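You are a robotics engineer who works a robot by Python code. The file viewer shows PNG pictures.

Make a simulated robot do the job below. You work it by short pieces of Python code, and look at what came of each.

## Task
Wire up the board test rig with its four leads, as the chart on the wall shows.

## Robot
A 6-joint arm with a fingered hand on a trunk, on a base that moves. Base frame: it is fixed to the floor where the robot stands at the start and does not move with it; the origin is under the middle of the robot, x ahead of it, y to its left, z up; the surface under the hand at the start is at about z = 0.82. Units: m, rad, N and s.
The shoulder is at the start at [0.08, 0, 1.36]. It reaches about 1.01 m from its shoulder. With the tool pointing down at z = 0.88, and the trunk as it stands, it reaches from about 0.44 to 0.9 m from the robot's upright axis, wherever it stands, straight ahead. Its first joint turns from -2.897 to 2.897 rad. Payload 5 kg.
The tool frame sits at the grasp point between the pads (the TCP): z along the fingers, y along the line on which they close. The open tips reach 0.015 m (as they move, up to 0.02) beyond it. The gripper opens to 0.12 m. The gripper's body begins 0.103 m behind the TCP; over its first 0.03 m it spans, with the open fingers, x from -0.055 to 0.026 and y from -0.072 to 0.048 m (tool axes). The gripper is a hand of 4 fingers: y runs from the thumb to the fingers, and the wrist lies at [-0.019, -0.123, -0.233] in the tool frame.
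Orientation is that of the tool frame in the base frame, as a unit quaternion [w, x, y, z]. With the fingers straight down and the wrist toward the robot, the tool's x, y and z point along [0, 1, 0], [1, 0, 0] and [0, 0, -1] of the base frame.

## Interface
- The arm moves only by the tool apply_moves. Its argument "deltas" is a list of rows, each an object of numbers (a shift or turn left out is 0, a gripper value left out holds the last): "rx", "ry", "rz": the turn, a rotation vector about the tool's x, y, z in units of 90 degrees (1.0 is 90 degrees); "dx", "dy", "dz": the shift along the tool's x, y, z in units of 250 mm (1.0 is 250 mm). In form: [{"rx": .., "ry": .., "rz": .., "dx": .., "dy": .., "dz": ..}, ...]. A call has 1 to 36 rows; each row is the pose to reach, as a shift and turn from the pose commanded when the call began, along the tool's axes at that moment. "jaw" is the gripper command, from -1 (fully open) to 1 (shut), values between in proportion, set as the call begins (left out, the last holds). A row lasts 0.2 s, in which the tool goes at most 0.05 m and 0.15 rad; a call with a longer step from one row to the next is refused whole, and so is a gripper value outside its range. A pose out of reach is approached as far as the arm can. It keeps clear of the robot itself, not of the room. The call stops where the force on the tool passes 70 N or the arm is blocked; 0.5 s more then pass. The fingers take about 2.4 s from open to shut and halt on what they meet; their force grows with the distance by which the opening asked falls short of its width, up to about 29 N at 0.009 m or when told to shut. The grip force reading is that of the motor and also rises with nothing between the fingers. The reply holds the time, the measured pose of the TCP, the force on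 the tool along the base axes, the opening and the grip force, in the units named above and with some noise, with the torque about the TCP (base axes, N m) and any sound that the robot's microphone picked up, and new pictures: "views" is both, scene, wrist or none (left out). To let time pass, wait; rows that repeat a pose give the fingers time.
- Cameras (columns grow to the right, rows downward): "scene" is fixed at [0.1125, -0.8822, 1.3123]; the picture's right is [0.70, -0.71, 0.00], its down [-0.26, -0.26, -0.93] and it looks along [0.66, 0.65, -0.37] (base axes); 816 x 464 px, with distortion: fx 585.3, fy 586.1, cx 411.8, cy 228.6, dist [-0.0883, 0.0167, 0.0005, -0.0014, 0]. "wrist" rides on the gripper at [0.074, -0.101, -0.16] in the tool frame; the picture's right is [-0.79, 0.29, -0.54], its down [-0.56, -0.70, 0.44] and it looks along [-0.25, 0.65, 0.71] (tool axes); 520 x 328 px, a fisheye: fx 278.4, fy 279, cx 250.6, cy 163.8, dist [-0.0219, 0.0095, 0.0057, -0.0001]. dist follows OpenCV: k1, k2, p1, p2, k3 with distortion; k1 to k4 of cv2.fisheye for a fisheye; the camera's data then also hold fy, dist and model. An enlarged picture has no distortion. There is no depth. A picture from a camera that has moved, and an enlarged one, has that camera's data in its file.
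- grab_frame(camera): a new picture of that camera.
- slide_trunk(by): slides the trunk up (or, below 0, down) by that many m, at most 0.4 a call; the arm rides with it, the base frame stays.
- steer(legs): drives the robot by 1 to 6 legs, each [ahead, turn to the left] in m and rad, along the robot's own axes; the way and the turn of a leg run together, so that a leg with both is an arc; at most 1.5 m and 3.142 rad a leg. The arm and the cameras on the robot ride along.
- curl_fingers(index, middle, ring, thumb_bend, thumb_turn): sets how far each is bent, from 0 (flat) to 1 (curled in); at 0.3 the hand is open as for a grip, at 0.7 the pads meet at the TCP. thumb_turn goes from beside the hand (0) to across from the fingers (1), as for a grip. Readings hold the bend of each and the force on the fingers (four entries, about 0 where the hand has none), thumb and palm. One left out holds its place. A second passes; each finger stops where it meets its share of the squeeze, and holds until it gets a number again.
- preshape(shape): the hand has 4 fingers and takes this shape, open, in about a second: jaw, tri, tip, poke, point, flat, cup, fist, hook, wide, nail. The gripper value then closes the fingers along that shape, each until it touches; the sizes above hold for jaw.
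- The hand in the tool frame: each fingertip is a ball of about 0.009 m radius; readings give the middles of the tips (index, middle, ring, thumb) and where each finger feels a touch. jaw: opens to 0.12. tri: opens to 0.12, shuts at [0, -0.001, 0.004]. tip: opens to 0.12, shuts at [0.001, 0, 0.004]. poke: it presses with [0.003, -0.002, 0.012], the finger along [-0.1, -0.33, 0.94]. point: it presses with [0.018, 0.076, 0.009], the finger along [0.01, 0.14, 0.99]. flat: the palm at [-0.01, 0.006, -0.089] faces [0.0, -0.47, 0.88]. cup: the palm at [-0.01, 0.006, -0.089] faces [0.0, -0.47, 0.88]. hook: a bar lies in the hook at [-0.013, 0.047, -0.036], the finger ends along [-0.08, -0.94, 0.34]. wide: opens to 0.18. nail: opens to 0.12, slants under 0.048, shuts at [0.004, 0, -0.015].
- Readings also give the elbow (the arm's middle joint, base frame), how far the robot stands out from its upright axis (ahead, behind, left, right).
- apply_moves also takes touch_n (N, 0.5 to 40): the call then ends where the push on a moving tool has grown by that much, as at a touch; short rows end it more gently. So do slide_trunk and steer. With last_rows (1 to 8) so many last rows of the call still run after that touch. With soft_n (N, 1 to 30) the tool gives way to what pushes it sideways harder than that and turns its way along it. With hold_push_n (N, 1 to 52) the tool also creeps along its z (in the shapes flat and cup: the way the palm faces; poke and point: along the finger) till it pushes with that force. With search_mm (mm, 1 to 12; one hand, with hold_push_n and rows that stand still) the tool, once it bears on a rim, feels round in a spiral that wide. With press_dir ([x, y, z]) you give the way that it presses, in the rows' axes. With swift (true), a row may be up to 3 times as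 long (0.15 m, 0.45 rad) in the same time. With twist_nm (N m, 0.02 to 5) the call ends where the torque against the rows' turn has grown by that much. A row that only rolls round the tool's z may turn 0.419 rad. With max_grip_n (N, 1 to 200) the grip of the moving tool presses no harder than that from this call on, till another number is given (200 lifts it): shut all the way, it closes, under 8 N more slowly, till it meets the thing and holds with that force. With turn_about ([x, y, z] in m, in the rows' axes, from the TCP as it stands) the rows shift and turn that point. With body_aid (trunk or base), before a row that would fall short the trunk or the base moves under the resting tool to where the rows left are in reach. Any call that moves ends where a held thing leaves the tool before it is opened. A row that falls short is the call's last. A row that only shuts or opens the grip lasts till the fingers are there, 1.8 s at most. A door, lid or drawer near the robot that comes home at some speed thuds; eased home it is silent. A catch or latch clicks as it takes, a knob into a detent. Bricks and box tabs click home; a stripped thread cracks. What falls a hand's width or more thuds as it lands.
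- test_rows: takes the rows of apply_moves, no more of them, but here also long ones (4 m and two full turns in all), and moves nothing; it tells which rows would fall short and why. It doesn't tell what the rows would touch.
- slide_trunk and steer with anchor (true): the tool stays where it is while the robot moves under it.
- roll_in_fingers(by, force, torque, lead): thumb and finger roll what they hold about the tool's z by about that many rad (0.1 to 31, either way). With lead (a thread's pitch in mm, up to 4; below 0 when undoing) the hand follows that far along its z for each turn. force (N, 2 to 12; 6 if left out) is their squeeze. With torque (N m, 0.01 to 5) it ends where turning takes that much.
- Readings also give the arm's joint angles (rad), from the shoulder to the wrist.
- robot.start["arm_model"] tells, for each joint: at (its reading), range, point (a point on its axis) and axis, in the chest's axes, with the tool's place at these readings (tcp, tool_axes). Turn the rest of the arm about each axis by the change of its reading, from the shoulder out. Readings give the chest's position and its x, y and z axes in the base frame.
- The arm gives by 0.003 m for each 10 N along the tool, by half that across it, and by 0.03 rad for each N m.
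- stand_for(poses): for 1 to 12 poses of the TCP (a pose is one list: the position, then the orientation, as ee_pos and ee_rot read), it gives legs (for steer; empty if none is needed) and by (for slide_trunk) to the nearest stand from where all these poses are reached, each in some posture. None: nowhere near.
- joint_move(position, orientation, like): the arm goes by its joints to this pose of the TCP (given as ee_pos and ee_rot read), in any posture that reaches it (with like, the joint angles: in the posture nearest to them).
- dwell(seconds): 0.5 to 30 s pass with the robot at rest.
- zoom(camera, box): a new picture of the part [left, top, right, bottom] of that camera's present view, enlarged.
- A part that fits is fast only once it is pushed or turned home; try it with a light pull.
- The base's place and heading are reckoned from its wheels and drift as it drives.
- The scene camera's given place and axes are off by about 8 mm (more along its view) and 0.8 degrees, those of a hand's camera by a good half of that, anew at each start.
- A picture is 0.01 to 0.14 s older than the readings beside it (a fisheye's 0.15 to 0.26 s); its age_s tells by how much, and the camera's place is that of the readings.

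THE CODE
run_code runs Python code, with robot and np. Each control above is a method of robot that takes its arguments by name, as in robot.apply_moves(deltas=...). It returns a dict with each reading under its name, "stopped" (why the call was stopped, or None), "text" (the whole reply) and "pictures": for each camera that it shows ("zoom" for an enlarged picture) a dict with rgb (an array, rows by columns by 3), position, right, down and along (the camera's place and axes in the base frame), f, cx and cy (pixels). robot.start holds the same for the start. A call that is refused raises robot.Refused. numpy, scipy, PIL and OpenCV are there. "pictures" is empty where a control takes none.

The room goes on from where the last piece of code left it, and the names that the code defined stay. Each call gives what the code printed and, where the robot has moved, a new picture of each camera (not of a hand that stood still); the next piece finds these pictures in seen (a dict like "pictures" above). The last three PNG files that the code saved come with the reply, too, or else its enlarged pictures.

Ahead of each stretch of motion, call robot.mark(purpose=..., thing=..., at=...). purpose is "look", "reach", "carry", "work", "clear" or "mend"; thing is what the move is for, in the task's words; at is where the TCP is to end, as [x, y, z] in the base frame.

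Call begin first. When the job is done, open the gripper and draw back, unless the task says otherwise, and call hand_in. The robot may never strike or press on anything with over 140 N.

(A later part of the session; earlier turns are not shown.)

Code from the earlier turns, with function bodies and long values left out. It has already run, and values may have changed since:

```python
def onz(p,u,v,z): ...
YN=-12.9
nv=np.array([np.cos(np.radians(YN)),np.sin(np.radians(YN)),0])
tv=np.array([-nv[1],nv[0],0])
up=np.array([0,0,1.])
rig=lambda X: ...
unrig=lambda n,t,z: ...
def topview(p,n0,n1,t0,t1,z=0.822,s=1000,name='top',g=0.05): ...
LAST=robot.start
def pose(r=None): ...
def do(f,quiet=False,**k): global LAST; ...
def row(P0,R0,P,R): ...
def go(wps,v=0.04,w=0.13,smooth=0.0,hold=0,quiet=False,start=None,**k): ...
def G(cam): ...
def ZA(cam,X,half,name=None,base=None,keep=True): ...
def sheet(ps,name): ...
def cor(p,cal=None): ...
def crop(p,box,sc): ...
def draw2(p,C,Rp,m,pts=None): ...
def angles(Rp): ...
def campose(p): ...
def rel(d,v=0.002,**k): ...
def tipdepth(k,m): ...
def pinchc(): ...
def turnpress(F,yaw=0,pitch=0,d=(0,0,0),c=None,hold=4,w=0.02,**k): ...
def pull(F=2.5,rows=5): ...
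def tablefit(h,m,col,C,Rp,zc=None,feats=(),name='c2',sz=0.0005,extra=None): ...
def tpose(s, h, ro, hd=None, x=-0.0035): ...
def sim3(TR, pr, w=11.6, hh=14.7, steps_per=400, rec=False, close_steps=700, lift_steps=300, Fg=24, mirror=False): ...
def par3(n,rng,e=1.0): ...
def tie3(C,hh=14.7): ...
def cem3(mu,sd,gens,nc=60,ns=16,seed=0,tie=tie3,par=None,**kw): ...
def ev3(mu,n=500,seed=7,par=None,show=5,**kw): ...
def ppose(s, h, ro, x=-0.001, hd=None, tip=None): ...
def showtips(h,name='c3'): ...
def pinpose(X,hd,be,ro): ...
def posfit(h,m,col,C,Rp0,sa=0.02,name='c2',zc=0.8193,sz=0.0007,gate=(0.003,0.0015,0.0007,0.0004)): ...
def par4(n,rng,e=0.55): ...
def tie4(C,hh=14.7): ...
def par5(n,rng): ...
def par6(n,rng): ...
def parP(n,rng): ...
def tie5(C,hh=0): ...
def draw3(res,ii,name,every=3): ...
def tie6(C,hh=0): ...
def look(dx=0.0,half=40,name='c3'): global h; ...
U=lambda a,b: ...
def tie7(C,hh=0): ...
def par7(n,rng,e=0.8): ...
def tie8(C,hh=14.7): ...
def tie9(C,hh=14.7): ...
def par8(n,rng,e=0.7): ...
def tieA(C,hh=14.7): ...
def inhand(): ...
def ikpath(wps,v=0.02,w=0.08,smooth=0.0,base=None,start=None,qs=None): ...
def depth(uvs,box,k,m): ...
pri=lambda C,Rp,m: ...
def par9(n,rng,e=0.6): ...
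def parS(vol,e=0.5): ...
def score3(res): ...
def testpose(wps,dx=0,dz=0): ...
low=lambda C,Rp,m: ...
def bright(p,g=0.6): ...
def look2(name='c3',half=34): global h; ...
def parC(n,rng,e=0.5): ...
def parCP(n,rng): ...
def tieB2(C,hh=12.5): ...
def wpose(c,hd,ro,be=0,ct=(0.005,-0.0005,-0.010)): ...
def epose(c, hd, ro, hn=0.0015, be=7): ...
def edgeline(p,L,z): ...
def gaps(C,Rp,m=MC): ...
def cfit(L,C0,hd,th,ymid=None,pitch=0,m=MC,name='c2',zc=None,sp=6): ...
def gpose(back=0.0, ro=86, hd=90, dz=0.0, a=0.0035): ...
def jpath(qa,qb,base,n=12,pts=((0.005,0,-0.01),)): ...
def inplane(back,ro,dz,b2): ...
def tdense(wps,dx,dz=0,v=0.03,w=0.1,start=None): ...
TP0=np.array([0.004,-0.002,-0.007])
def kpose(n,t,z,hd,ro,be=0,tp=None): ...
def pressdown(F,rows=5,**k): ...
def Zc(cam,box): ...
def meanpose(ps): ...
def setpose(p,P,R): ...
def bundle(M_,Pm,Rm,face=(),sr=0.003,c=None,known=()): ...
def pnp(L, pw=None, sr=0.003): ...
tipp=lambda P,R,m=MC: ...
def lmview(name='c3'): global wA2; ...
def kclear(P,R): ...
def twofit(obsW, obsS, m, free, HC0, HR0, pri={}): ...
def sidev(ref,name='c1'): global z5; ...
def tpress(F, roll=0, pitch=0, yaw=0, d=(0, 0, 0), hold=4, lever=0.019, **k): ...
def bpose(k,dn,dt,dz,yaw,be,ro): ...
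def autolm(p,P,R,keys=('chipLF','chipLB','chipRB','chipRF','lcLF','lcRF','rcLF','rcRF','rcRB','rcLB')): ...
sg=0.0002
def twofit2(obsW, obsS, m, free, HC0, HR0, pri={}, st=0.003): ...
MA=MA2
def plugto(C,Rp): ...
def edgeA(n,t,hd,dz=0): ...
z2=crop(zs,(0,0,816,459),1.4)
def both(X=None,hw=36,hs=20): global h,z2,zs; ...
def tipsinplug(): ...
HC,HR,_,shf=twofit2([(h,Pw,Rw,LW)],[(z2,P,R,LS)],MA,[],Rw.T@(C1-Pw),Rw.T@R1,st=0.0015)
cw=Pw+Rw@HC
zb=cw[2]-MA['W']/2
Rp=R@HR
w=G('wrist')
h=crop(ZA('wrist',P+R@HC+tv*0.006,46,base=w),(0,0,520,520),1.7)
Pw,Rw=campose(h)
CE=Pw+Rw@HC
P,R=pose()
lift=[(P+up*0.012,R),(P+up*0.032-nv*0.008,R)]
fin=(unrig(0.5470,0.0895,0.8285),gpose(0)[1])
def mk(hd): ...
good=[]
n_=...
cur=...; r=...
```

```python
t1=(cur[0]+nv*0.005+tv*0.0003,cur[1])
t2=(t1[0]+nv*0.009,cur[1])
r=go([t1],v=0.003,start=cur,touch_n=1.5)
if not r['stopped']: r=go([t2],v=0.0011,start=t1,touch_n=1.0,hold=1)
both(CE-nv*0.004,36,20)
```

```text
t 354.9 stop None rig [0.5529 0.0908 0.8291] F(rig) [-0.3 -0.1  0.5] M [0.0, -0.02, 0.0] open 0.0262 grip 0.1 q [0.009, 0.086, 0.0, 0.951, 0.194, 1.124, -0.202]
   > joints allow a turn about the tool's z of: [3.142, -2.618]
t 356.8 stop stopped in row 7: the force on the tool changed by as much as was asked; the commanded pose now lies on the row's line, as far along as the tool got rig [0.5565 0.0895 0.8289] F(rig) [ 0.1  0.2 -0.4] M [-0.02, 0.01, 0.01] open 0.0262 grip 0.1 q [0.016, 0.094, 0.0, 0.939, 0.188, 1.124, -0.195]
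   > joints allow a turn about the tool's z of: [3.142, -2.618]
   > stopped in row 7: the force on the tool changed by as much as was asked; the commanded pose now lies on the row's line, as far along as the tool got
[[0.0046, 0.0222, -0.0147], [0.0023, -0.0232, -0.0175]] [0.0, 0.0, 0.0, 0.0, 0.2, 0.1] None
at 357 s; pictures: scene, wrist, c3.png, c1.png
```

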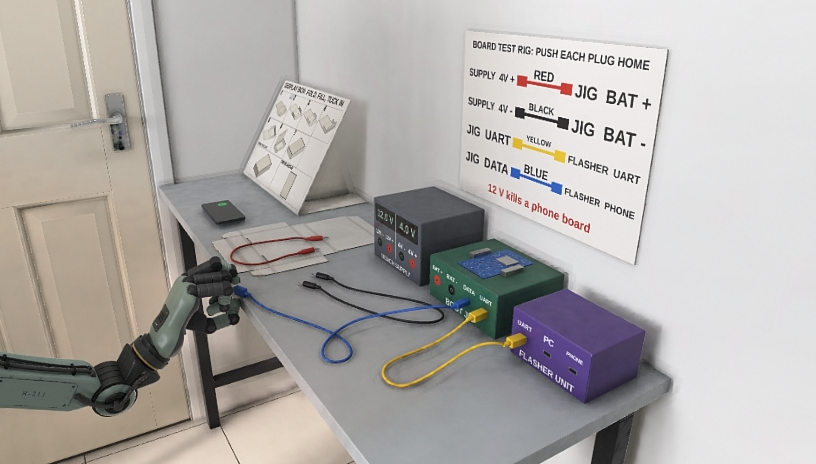

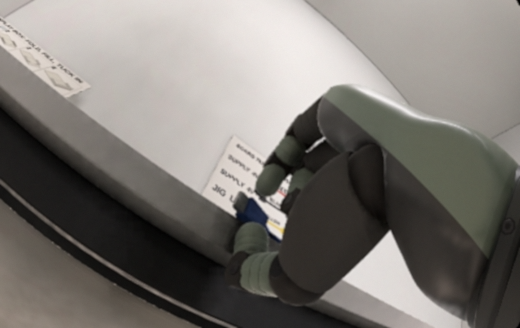

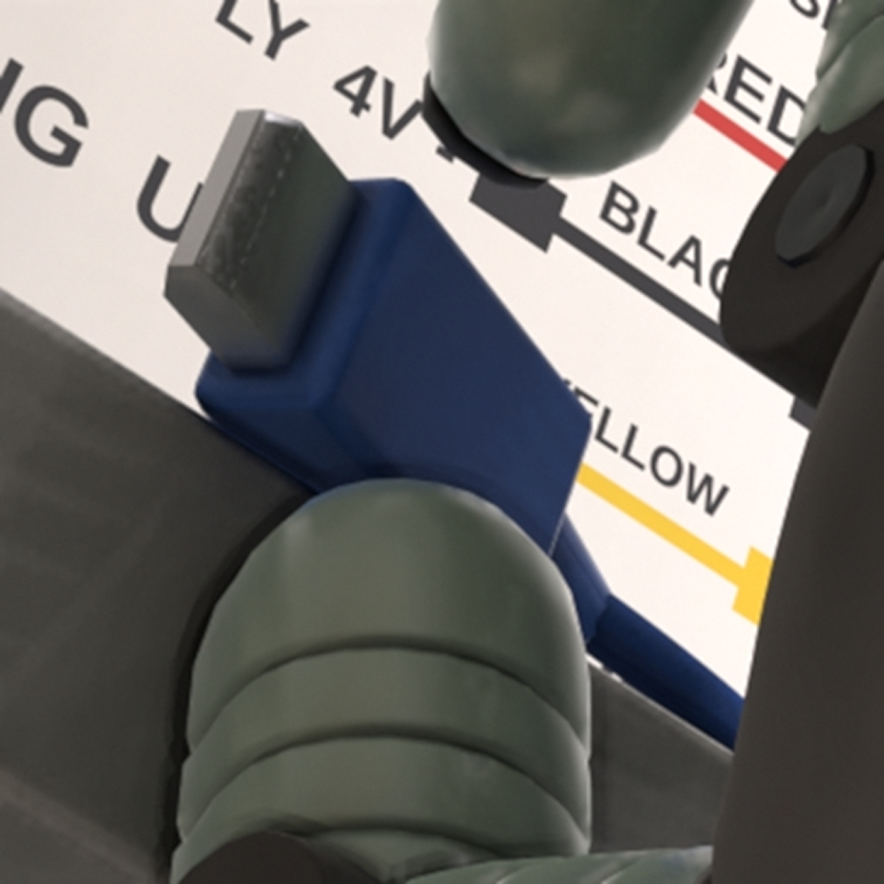

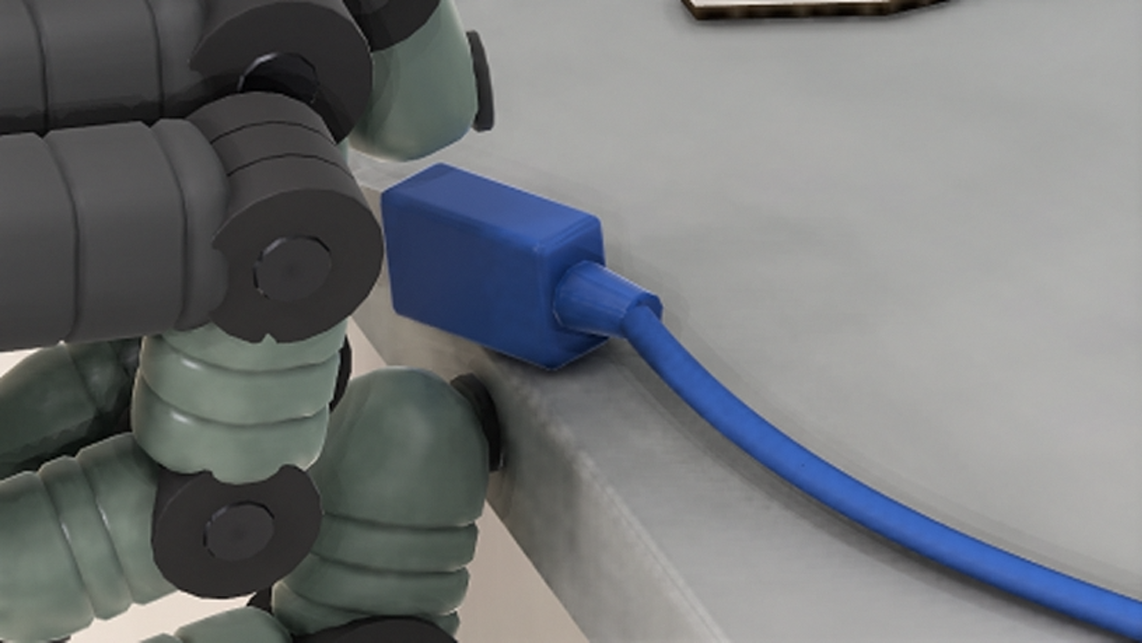

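```python
P,R=pose()
r=do(robot.apply_moves,deltas=[row(P,R,P-up*0.0005+nv*0.0004,R)]*8,jaw=1,max_grip_n=5)
both(CE-nv*0.004,36,20)
```

```text
t 359.2 stop None rig [0.5572 0.0884 0.8295] F(rig) [-0.7 -1.   2.5] M [0.0, -0.01, 0.01] open 0.0099 grip 4.8 q [0.016, 0.094, 0.0, 0.942, 0.188, 1.122, -0.195]
   > mean force: [-0.57, -0.31, 2.16]
   > touch: [[-0.0002, 0.0054, -0.0087], -, -, [0.0001, -0.0101, -0.0066]]
   > joints allow a turn about the tool's z of: [3.142, -2.618]
[[0.0051, 0.0132, -0.0146], [0.0036, -0.0165, -0.0172]] [5.5, 0.0, 0.0, 0.1, 3.4, 0.0] [[-0.0002, 0.0054, -0.0087], None, None, [0.0001, -0.0101, -0.0066]]
at 359 s; pictures: scene, wrist, c3.png, c1.png
```

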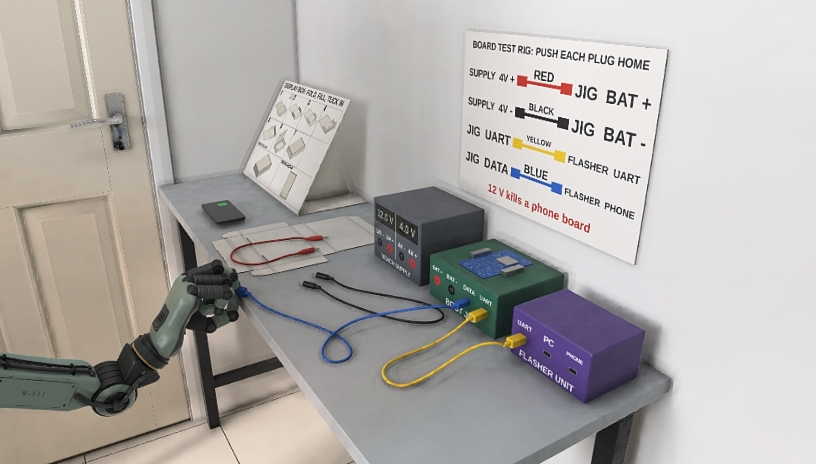

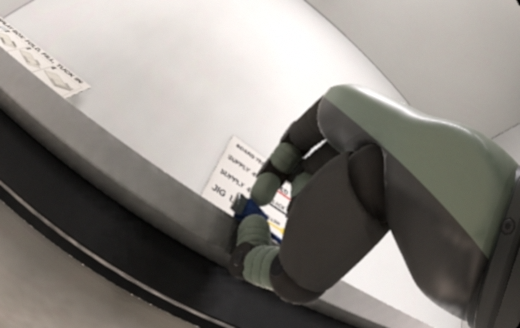

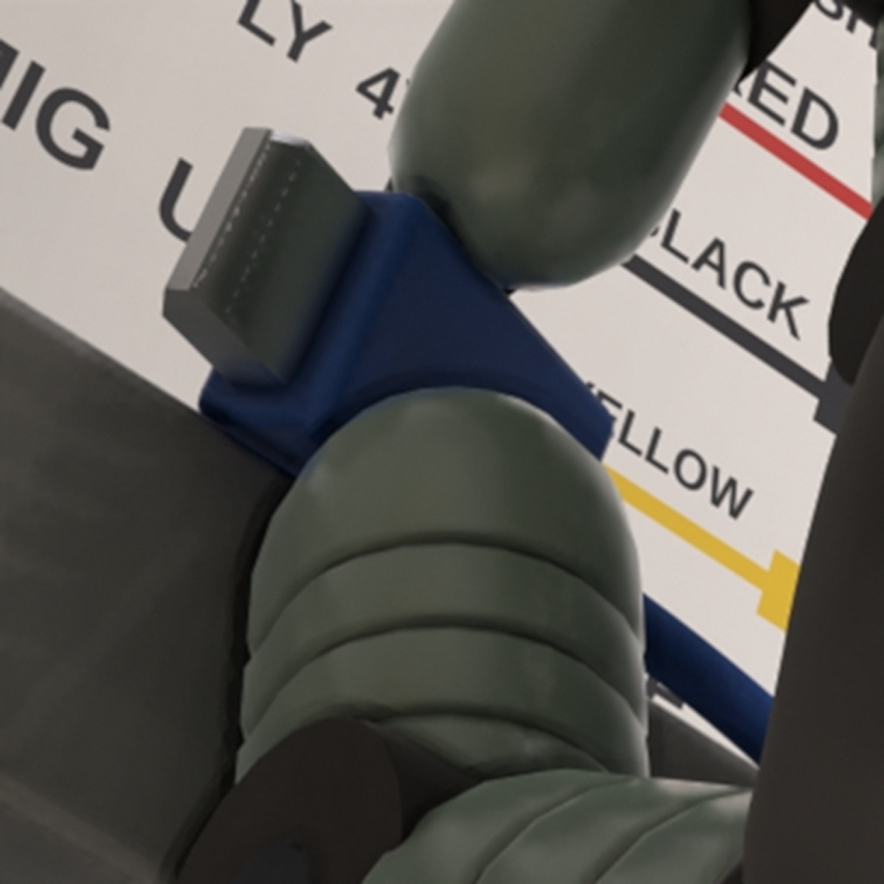

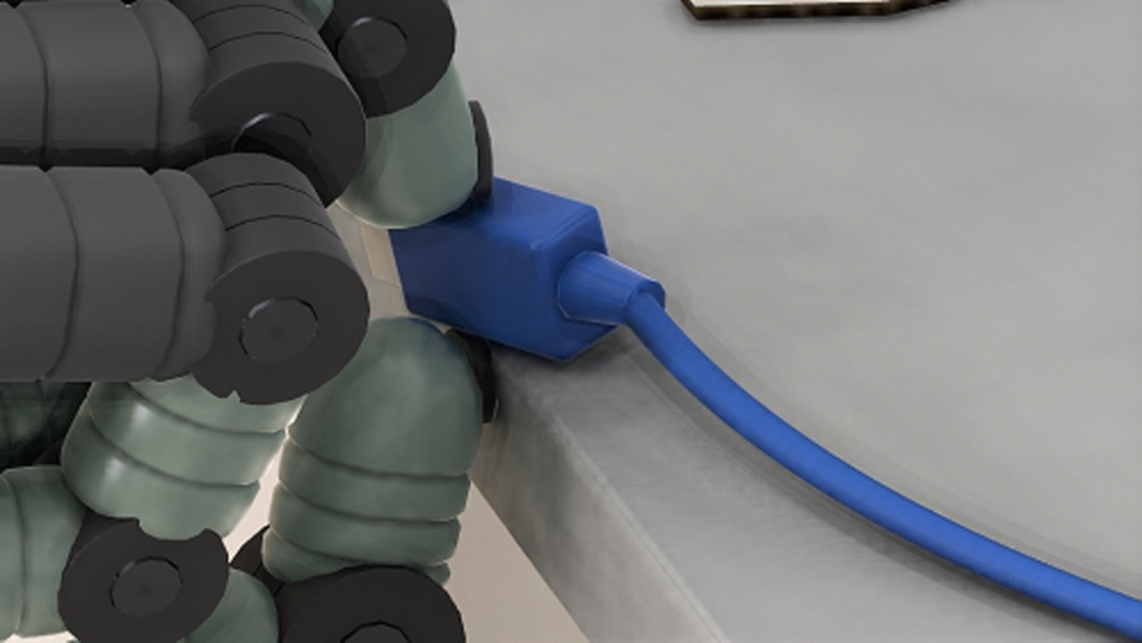

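```python
robot.mark(purpose='carry',thing='big blue plug',at=[float(x) for x in pose()[0]+up*0.004])
r=rel(up*0.0045,v=0.0012,hold=1)
both(CE-nv*0.004+up*0.004,36,20)
P,R=pose();k0=rig(P+R@TP0);print(k0)
def mk(hd): return [kpose(k0[0]-0.003,k0[1],k0[2]+0.013,92,85),kpose(k0[0]-0.002,k0[1],0.864,hd,70),kpose(k0[0]+0.010,k0[1],0.862,hd,35),kpose(0.575,k0[1]-0.002,0.836,99,2,7)]
good=[]
for hd in np.arange(96.4,99.5,0.2):
    n_,t_=tdense(mk(hd),0,v=0.012,w=0.11)
    if 'every' in t_: good.append(hd)
print(n_,good)
```

```text
t 360.7 stop None rig [0.5565 0.0886 0.8315] F(rig) [-2.5 -0.7  0. ] M [-0.03, 0.03, 0.0] open 0.0098 grip 4.8 q [0.016, 0.089, 0.0, 0.96, 0.19, 1.112, -0.199]
   > touch: [[-0.0001, 0.0057, -0.0091], -, -, [-0.0006, -0.0109, -0.0066]]
   > joints allow a turn about the tool's z of: [3.142, -2.618]
[[0.0051, 0.0132, -0.0146], [0.0036, -0.0165, -0.0172]] [4.3, 0.1, 0.0, 0.0, 6.5, 0.0] [[-0.0001, 0.0057, -0.0091], None, None, [-0.0006, -0.0109, -0.0066]]
[0.5493 0.0925 0.83  ]
17 [np.float64(97.00000000000001), np.float64(97.20000000000002), np.float64(97.40000000000002), np.float64(97.60000000000002), np.float64(97.80000000000003)]
at 361 s; pictures: scene, wrist, c3.png, c1.png
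```

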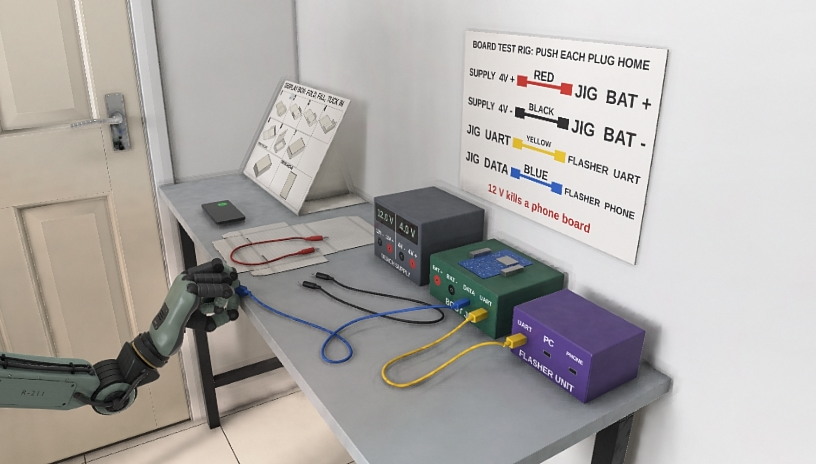

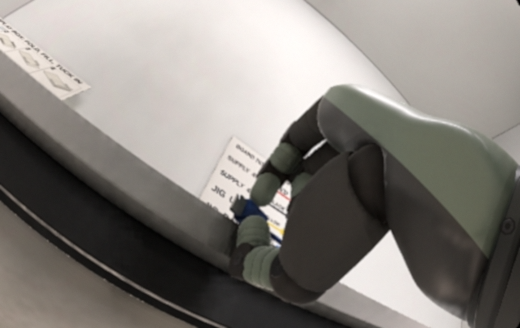

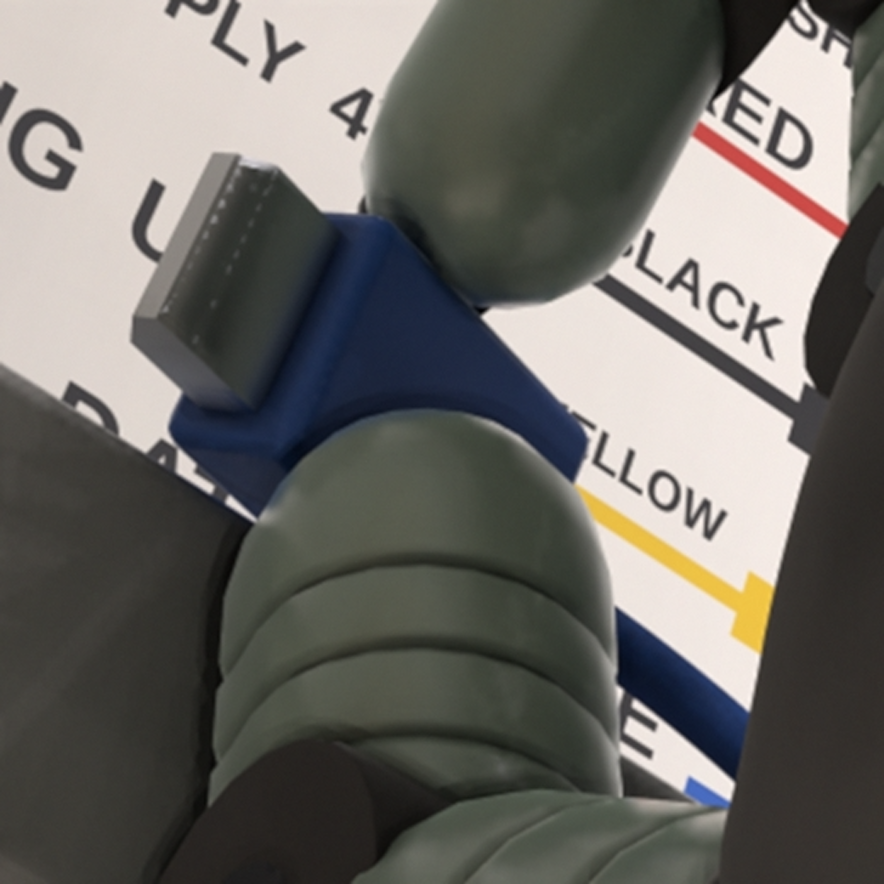

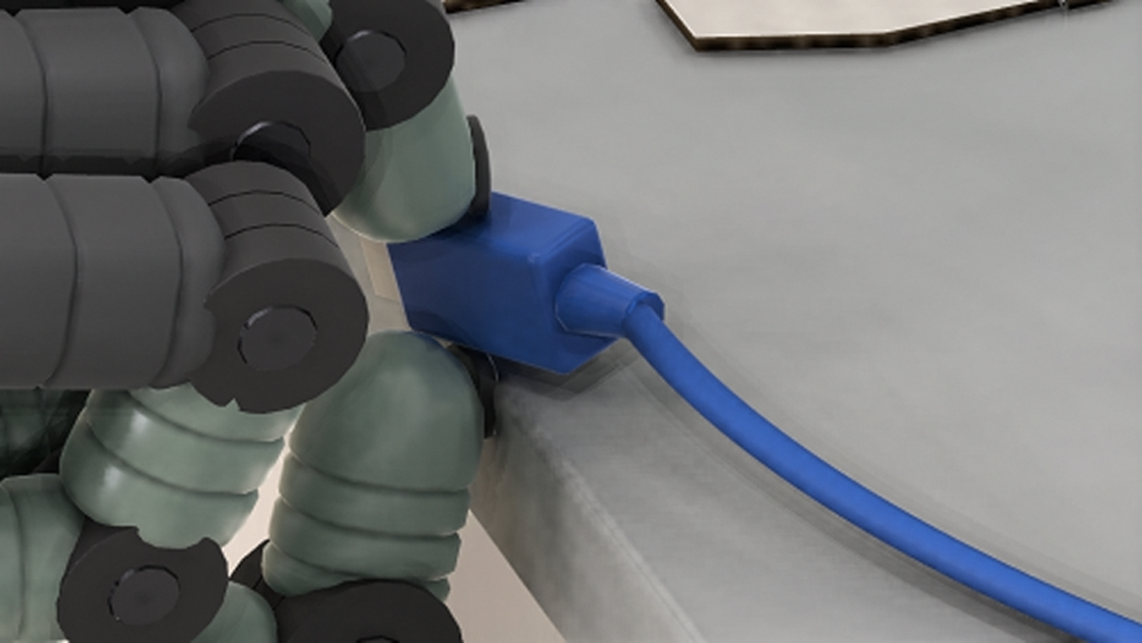

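```python
w1=mk(97.4);w1[0]=kpose(k0[0]-0.004,k0[1],k0[2]+0.010,92,85)
t1=kpose(0.575,k0[1]-0.001,0.8235,99,0,7)
robot.mark(purpose='carry',thing='big blue plug, to be levelled in the pinch on the bench',at=[float(x) for x in t1[0]])
r=go(w1,v=0.012,w=0.11);cur=w1[-1]
print(r['finger forces'],r['fingertips'][::3])
if not r['stopped']:
    r=go([t1],v=0.0018,w=0.02,start=cur,touch_n=2.0,hold=1)
both(pinchc()-up*0.007+pose()[1][:,0]*0.004,36,20)
```

```text
t 364.8 stop stopped in row 16: the held thing left the tool; the commanded pose is now the measured one rig [0.5776 0.0892 0.8302] F(rig) [-1.  -0.3  0.5] M [0.0, -0.02, 0.0] open 0.0 grip 0.1 q [0.171, 0.298, 0.0, 1.682, 0.164, -1.311, -0.045]
   > joints allow a turn about the tool's z of: [1.92, -2.094]
   > stopped in row 16: the held thing left the tool; the commanded pose is now the measured one
[0.1, 0.1, 0.0, 0.0, 0.0, 0.1] [[0.0061, 0.0065, -0.0138], [0.0027, -0.0099, -0.0174]]
[[0.0061, 0.0065, -0.0138], [0.0027, -0.0099, -0.0174]] [0.1, 0.1, 0.0, 0.0, 0.0, 0.1] None
at 365 s; pictures: scene, wrist, c3.png, c1.png
```

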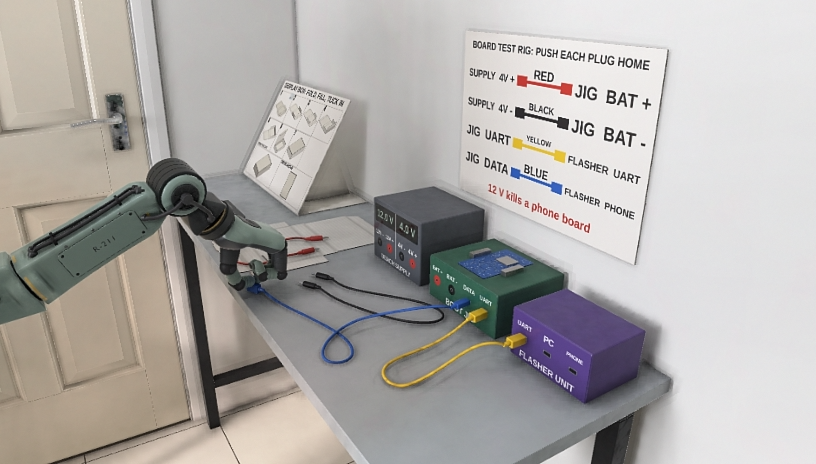

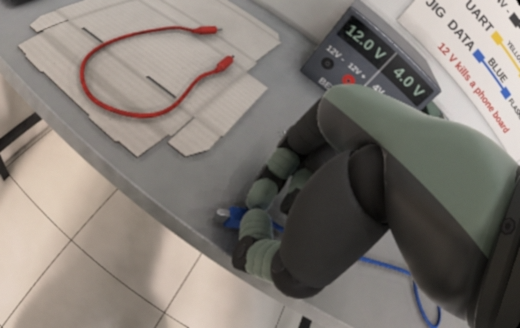

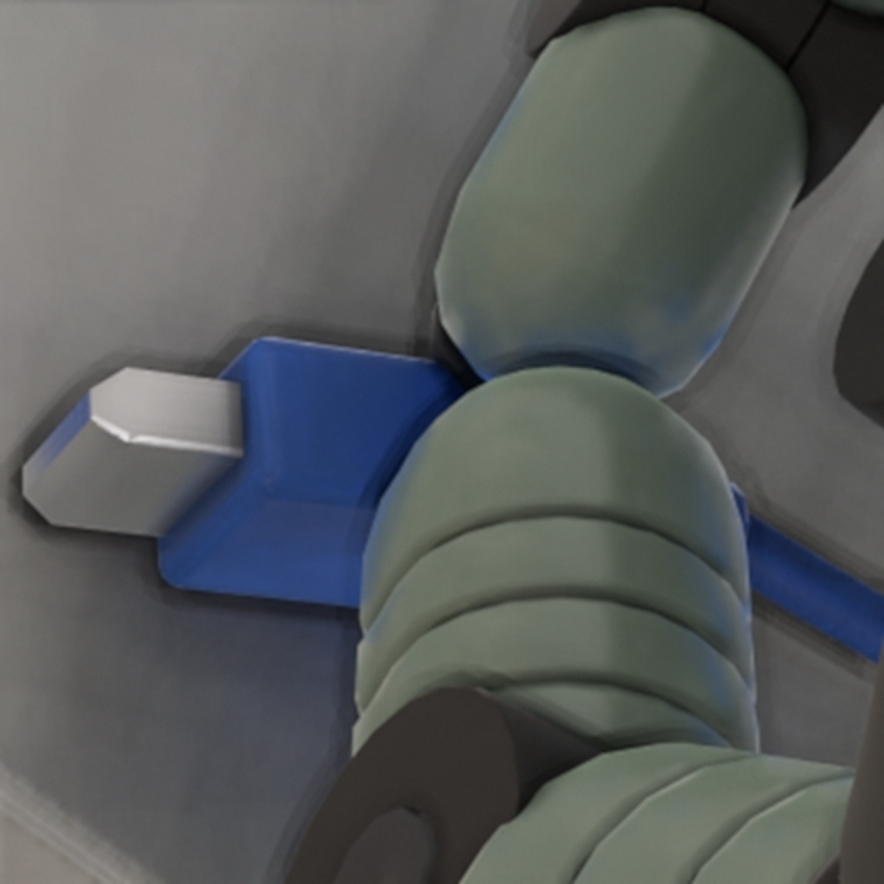

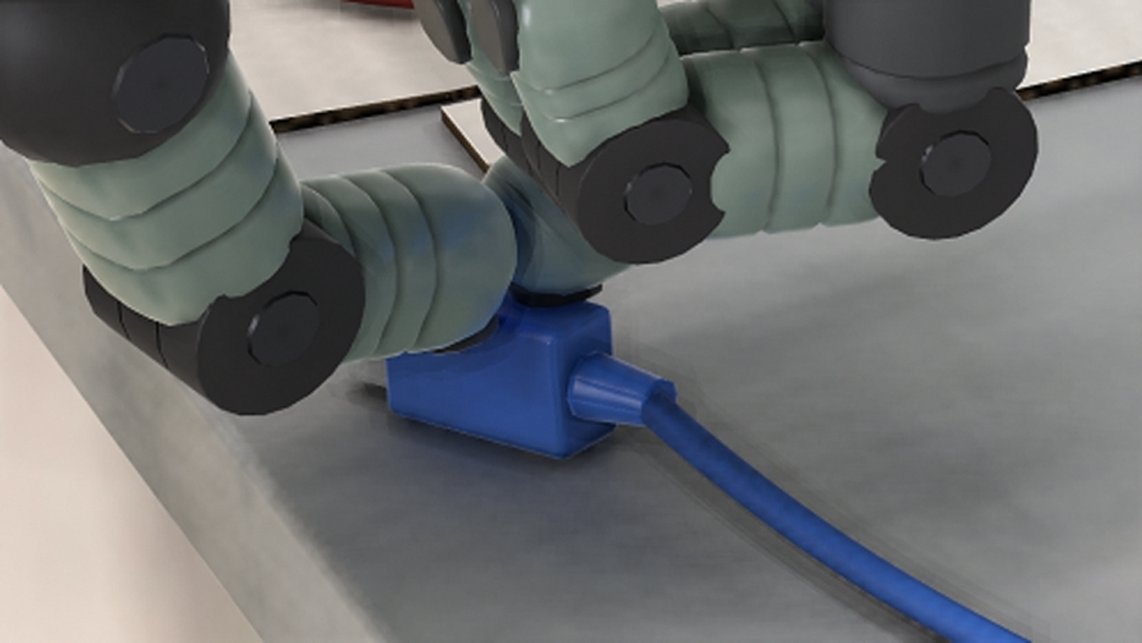

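```python
Pw,Rw=campose(h);P,R=pose()
C1,R1=cfit([((1,1,-1),(262,490)),((1,1,1),(262,340)),((1,-1,-1),(162,576))],unrig(0.578,0.088,0.828),YN+125,0,zc=0.8280,m=MA,sp=0.5)
for sg_,uv in [((-1,1,-1),(552,340)),((-1,-1,-1),(564,457)),((1,-1,-1),(392,410)),((-1,1,1),(607,308))]:
    d_=R1@(np.array(sg_)*(np.array([MA['L'],MA['W'],MA['H']])/2-0.0004));print(sg_,rig(onz(cor(z2),*uv,0.8278+d_[2])-d_))
print(rig(pinchc()),LAST['fingertips'])
s=G('scene');topview(cor(s),0.52,0.86,-0.48,0.16,s=1600,name='top')
```

```text
rig [0.5765 0.0922 0.828 ] yaw(rig) 120.4 th 1.9 pitch -0.1 rms 0.45 in tool [ 4.7 -2.5  1.1]
(-1, 1, -1) [0.5774 0.0906 0.8278]
(-1, -1, -1) [0.5772 0.0907 0.8278]
(1, -1, -1) [0.5769 0.0904 0.8278]
(-1, 1, 1) [0.5775 0.0899 0.8278]
[0.575  0.0913 0.8462] [[0.0061, 0.0065, -0.0138], [-0.0116, -0.0051, -0.0561], [-0.0326, -0.009, -0.0659], [0.0027, -0.0099, -0.0174]]
at 365 s; pictures: c2.png, top.png
```

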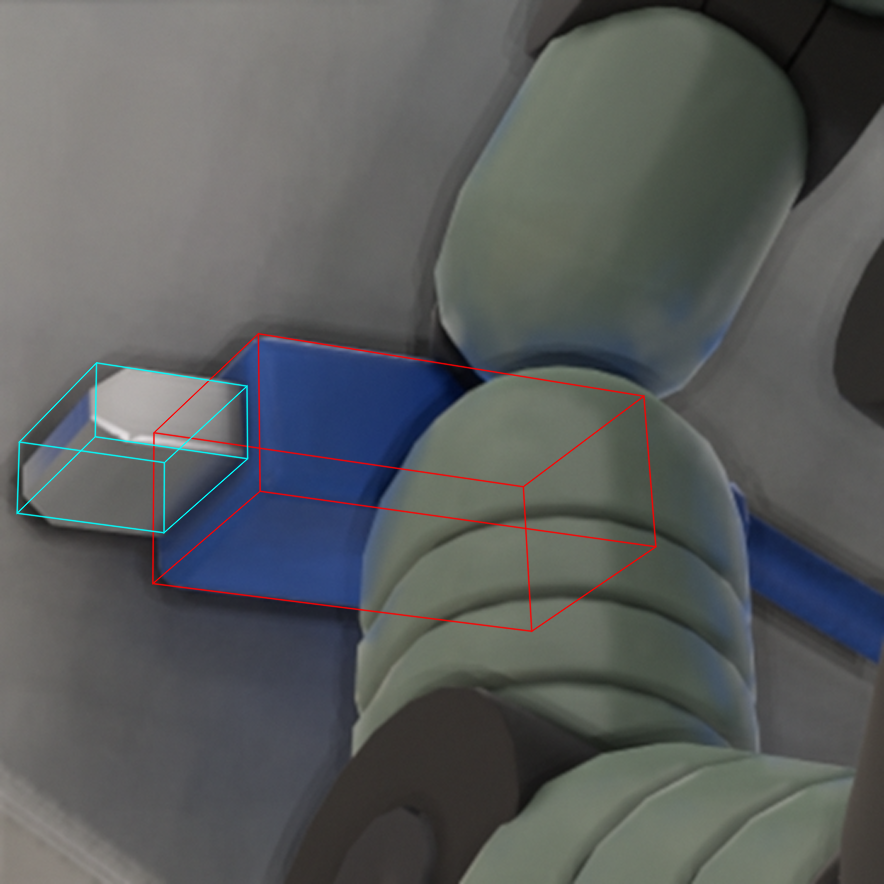

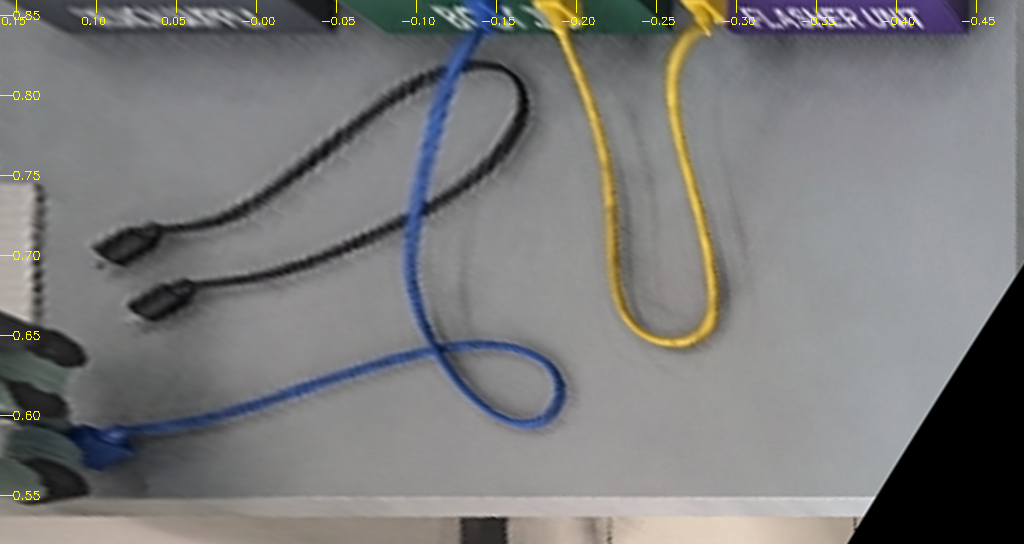

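```python
C1=unrig(0.5768,0.0918,0.828)
pe=epose(C1+nv*0.0008,YN+116,3,0.002)
robot.mark(purpose='mend',thing='big blue plug that slipped back on edge',at=[float(x) for x in pe[0]])
P,R=pose();up1=(np.r_[pe[0][:2],P[2]+0.003],pe[1])
r=go([up1],v=0.004,w=0.07,jaw=0.66,hold=1)
r=go([pe],v=0.006,touch_n=3,start=up1)
print(r['finger forces'])
r=do(robot.apply_moves,deltas=[{}],jaw=1,max_grip_n=4)
both(C1+R1[:,0]*0.003,40,14)
```

```text
t 366.4 stop None rig [0.5814 0.0884 0.8331] F(rig) [ 0.4 -0.4  0. ] M [-0.06, 0.02, -0.01] open 0.0203 grip 0.1 q [0.243, 0.356, 0.0, 1.597, 0.396, -1.363, -0.396]
   > joints allow a turn about the tool's z of: [2.269, -1.571]
t 368.2 stop stopped in row 5: the force on the tool changed by as much as was asked; the commanded pose now lies on the row's line, as far along as the tool got rig [0.5814 0.0867 0.8139] F(rig) [0.4 0.2 0.9] M [-0.02, 0.03, 0.08] open 0.0205 grip 0.0 q [0.244, 0.344, 0.0, 1.562, 0.4, -1.319, -0.414]
   > touch: [-, -, -, [-0.0022, -0.0204, -0.0068]]
   > joints allow a turn about the tool's z of: [2.793, -1.571]
   > stopped in row 5: the force on the tool changed by as much as was asked; the commanded pose now lies on the row's line, as far along as the tool got
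[0.0, 0.1, 0.0, 0.1, 1.4, 0.0]
t 369.7 stop None rig [0.5814 0.0866 0.8136] F(rig) [-0.2 -0.   0. ] M [0.01, 0.0, 0.02] open 0.0051 grip 3.1 q [0.244, 0.344, 0.0, 1.562, 0.4, -1.319, -0.415]
   > mean force: [-0.15, 0.05, 0.98]
   > touch: [[0.0055, 0.0037, -0.0153], -, -, [0.0034, -0.0079, -0.0149]]
   > joints allow a turn about the tool's z of: [2.793, -1.571]
[[0.0052, 0.01, -0.0136], [0.003, -0.0145, -0.0169]] [3.0, 0.0, 0.0, 0.0, 3.3, 0.0] [[0.0055, 0.0037, -0.0153], None, None, [0.0034, -0.0079, -0.0149]]
at 370 s; pictures: scene, wrist, c3.png, c1.png
```

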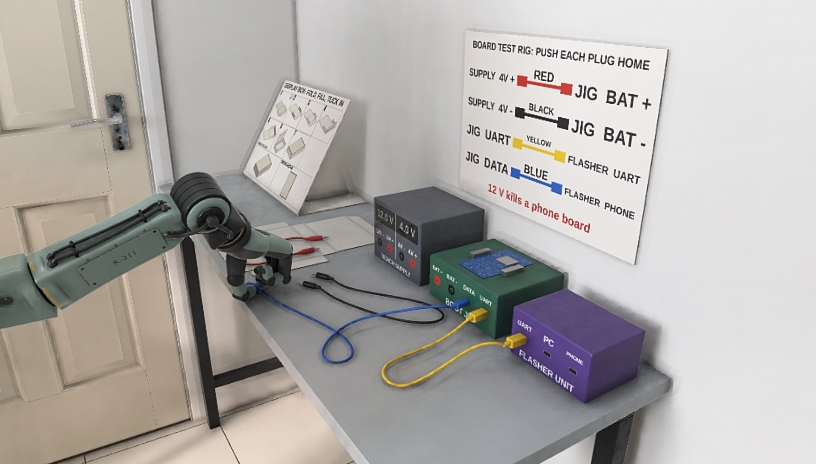

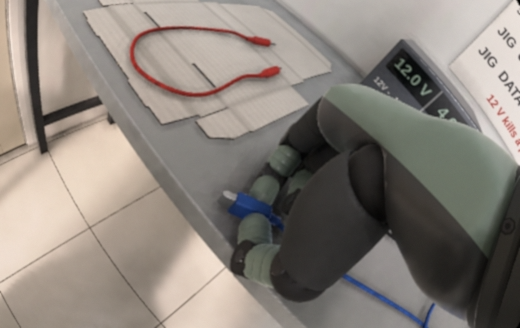

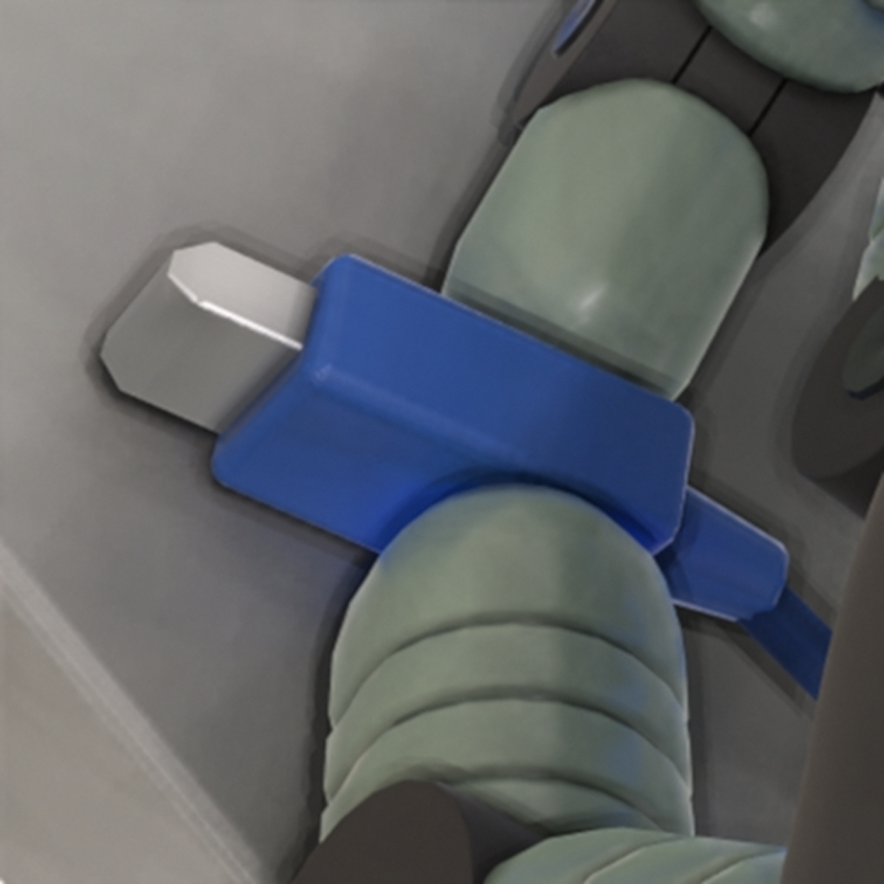

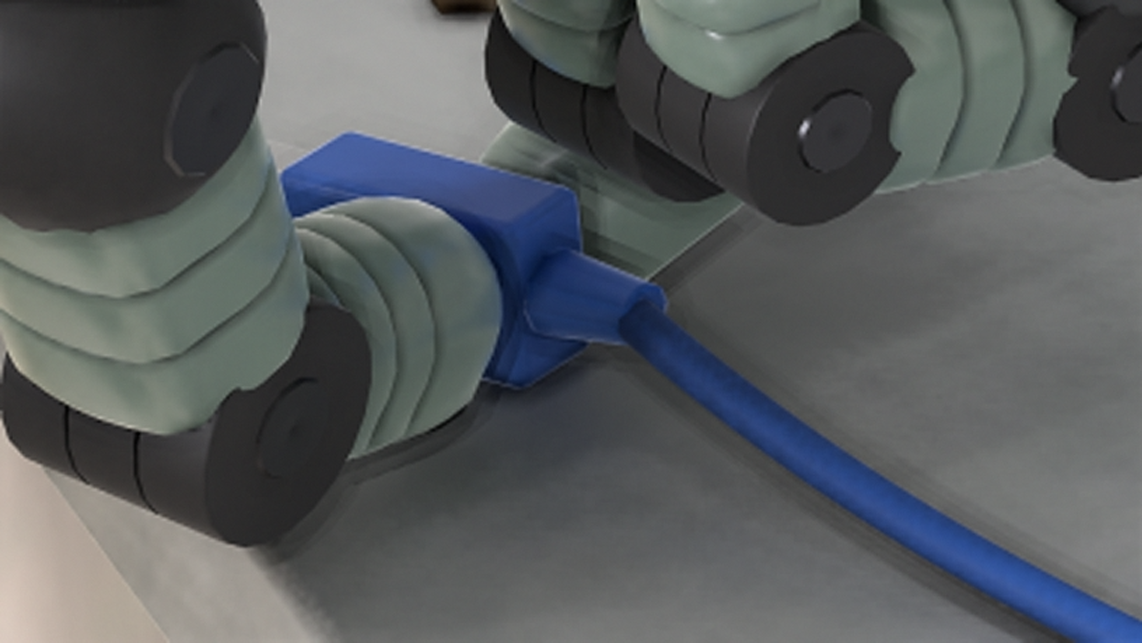

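```python
Pw,Rw=campose(h);P,R=pose()
LW=[('c',(1,1,1),(347,256),sg),('c',(1,1,-1),(314,374),sg*2),('c',(1,-1,-1),(213,471),sg),('c',(-1,1,1),(692,412),sg),('c',(-1,1,-1),(673,535),sg*2),
    ('sh',(1,1),(215,242),sg),('sh',(1,-1),(199,303),sg),('tip',(1,1),(174,250),sg),('tip',(-1,-1),(102,354),sg),('sh',(-1,-1),(119,388),sg)]
LS=[('c',(-1,1,-1),(503,226),0.0004),('c',(-1,-1,-1),(519,387),0.0004),('c',(1,1,-1),(284,173),0.0004),('c',(1,1,1),(351,134),0.0004),('c',(-1,1,1),(574,190),0.0004)]
HC,HR,_,shf=twofit2([(h,Pw,Rw,LW)],[(z2,P,R,LS)],MA,[],Rw.T@(C1-Pw),Rw.T@R1,st=0.0015)
cs=rig(P+shf+R@HC);print(HC,angles(R@HR),'scene frame',cs)
zc0=(P+R@HC)[2];sh_=rig(shf)
tg=edgeA(0.5515-sh_[0],0.090,114,0.0012)
robot.mark(purpose='carry',thing='big blue plug to the bench edge, to take it across its width',at=[float(x) for x in tg[0]])
r=go([(P+up*0.002-nv*0.002,R),(tg[0]+up*0.0005+nv*0.004,tg[1]),tg],v=0.005,w=0.04,smooth=0.5,hold=2)
r=go([(tg[0]-up*0.004,tg[1])],v=0.002,touch_n=1.0,start=tg)
P,R=pose();both(P+R@HC+tv*0.006,46,14);Pw,Rw=campose(h)
print('plug (pic pose)',rig(Pw+Rw@HC),angles(Rw@HR),'plug (last)',rig(P+R@HC))
```

```text
{} sd [0.28 0.49 0.73] [0.8 0.6 0.6] shift [-0.2 -0.2 -0.7] res [-0.8 -0.4 -0.1 -0.1  0.5  0.7 -0.3  0.6 -0.2 -0.2  0.1 -0.2 -0.4 -0.6  0.8 -0.2 -0.3  0.2  0.5  0.1  0.6  1.3  1.  -0.7 -0.6  0.1 -0.6 -0.6 -0.4
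 -0.3 -0.1 -0.1 -0.4]
[ 0.0087 -0.002  -0.0129] yaw(rig) 121.5 pitch -0.3 left side up 88.8 scene frame [0.5758 0.0915 0.8267]
t 371.7 stop None rig [0.5553 0.0851 0.8157] F(rig) [-0.4  0.6  0. ] M [0.02, -0.02, 0.0] open 0.0042 grip 3.5 q [0.22, 0.265, 0.0, 1.689, 0.304, -1.333, -0.255]
   > mean force: [-0.05, -0.43, -0.17]
   > touch: [[0.004, 0.0031, -0.015], -, -, [0.0032, -0.0077, -0.0161]]
   > joints allow a turn about the tool's z of: [1.92, -2.094]
t 373.0 stop stopped in row 4: the force on the tool changed by as much as was asked; the commanded pose now lies on the row's line, as far along as the tool got rig [0.556  0.0848 0.8138] F(rig) [-0.6  0.2  0.4] M [0.04, 0.04, -0.01] open 0.0042 grip 4.5 q [0.22, 0.265, 0.0, 1.686, 0.304, -1.33, -0.257]
   > touch: [[0.0036, 0.0031, -0.0152], -, -, [0.0028, -0.0068, -0.0164]]
   > joints allow a turn about the tool's z of: [1.92, -2.094]
   > stopped in row 4: the force on the tool changed by as much as was asked; the commanded pose now lies on the row's line, as far along as the tool got
[[0.0048, 0.0098, -0.0143], [0.003, -0.0145, -0.0169]] [3.7, 0.1, 0.0, 0.0, 3.7, 0.0] [[0.0036, 0.0031, -0.0152], None, None, [0.0028, -0.0068, -0.0164]]
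plug (pic pose) [0.5526 0.0909 0.8277] yaw(rig) 114.3 pitch -0.0 left side up 89.9 plug (last) [0.5515 0.0906 0.8277]
at 373 s; pictures: scene, wrist, c3.png, c1.png
```

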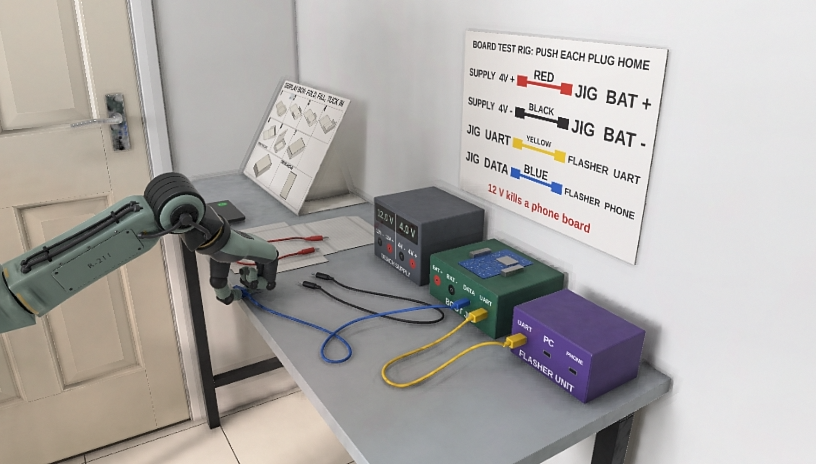

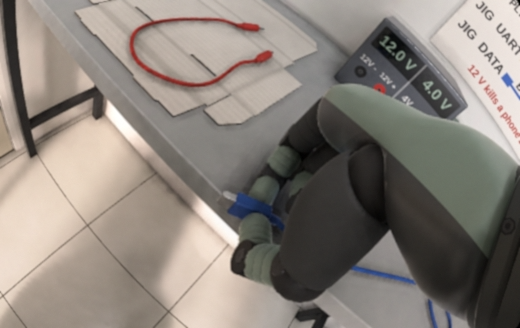

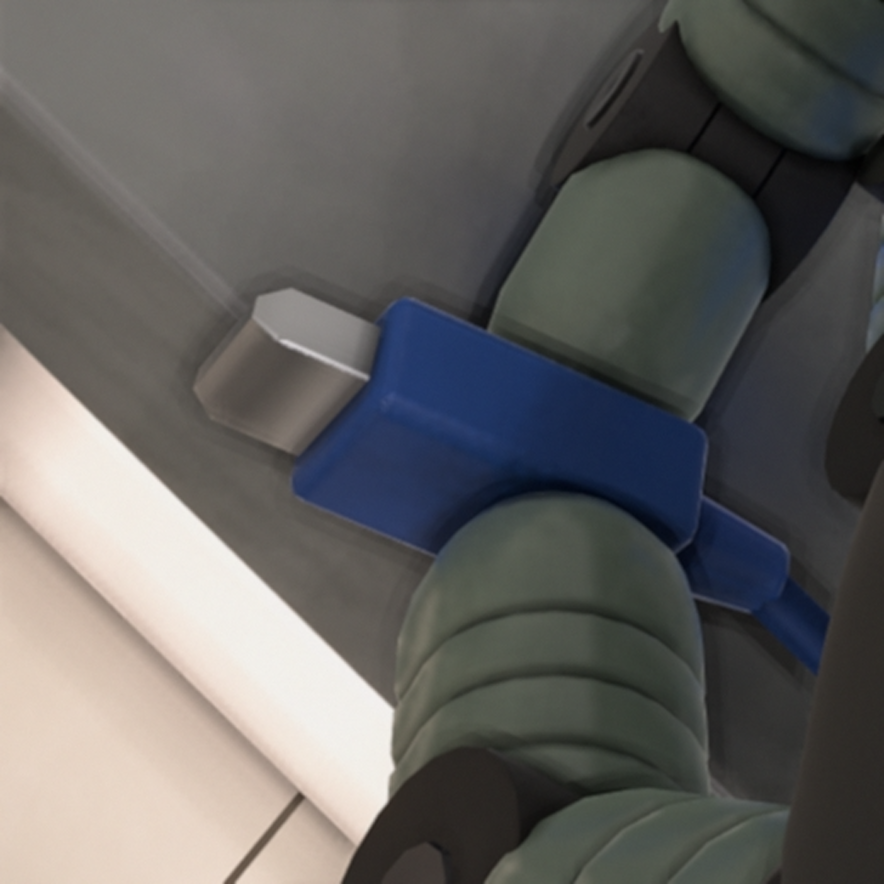

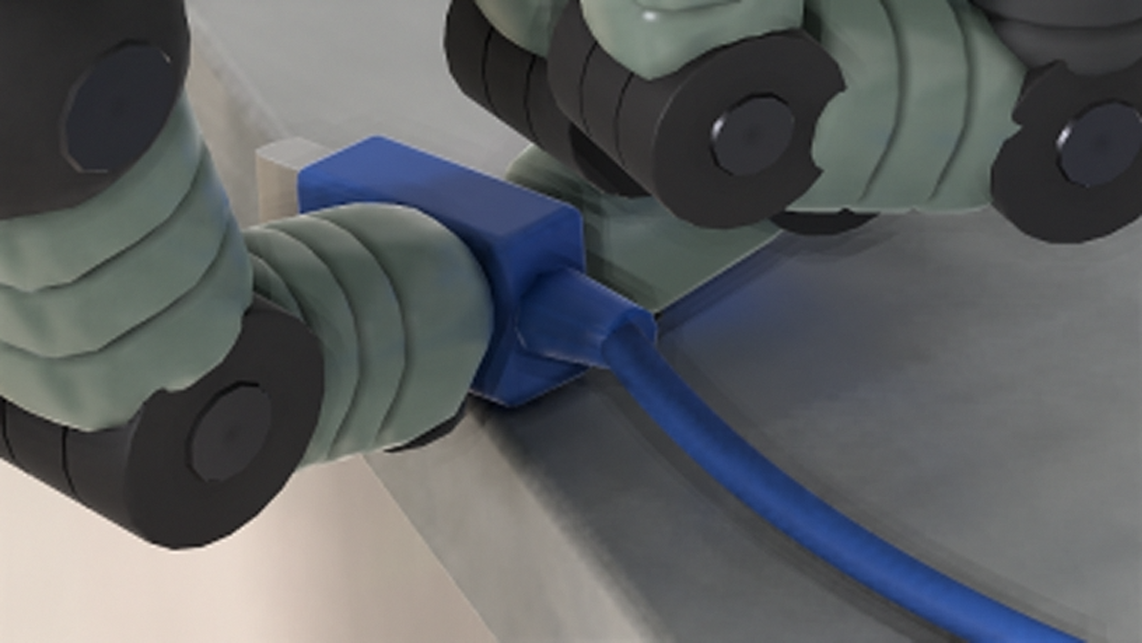

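```python
cw=Pw+Rw@HC;zb=cw[2]-MA['W']/2
print(rig(cw),zb)
edgeline(h,[(2,72),(120,188),(242,305)],zb)
edgeline(h,[(2,326),(200,521),(392,708)],zb-0.025)
Rp=R@HR
for sg_,uv in [((-1,1,-1),(503,243)),((-1,-1,-1),(513,404)),((1,1,-1),(301,174)),((1,1,1),(377,138)),((-1,1,1),(578,210))]:
    d_=Rp@(np.array(sg_)*(np.array([MA['L'],MA['W'],MA['H']])/2-0.0004));print(sg_,rig(onz(cor(z2),*uv,0.8278+d_[2])-d_))
edgeline(z2,[(363,456),(430,548),(498,640)],0.795)
```

```text
[0.5526 0.0909 0.8277] 0.8198335844637437
[[0.5517 0.1376 0.8198]
 [0.5517 0.1251 0.8198]
 [0.5518 0.1124 0.8198]]
[[0.5514 0.1264 0.7948]
 [0.5514 0.1036 0.7948]
 [0.5516 0.0819 0.7948]]
(-1, 1, -1) [0.5518 0.0889 0.8278]
(-1, -1, -1) [0.5509 0.0882 0.8278]
(1, 1, -1) [0.5512 0.0878 0.8278]
(1, 1, 1) [0.5507 0.0874 0.8278]
(-1, 1, 1) [0.5511 0.0878 0.8278]
[[0.5502 0.1199 0.795 ]
 [0.5502 0.1004 0.795 ]
 [0.5502 0.0814 0.795 ]]
at 373 s; pictures: none, as the robot has not moved
```

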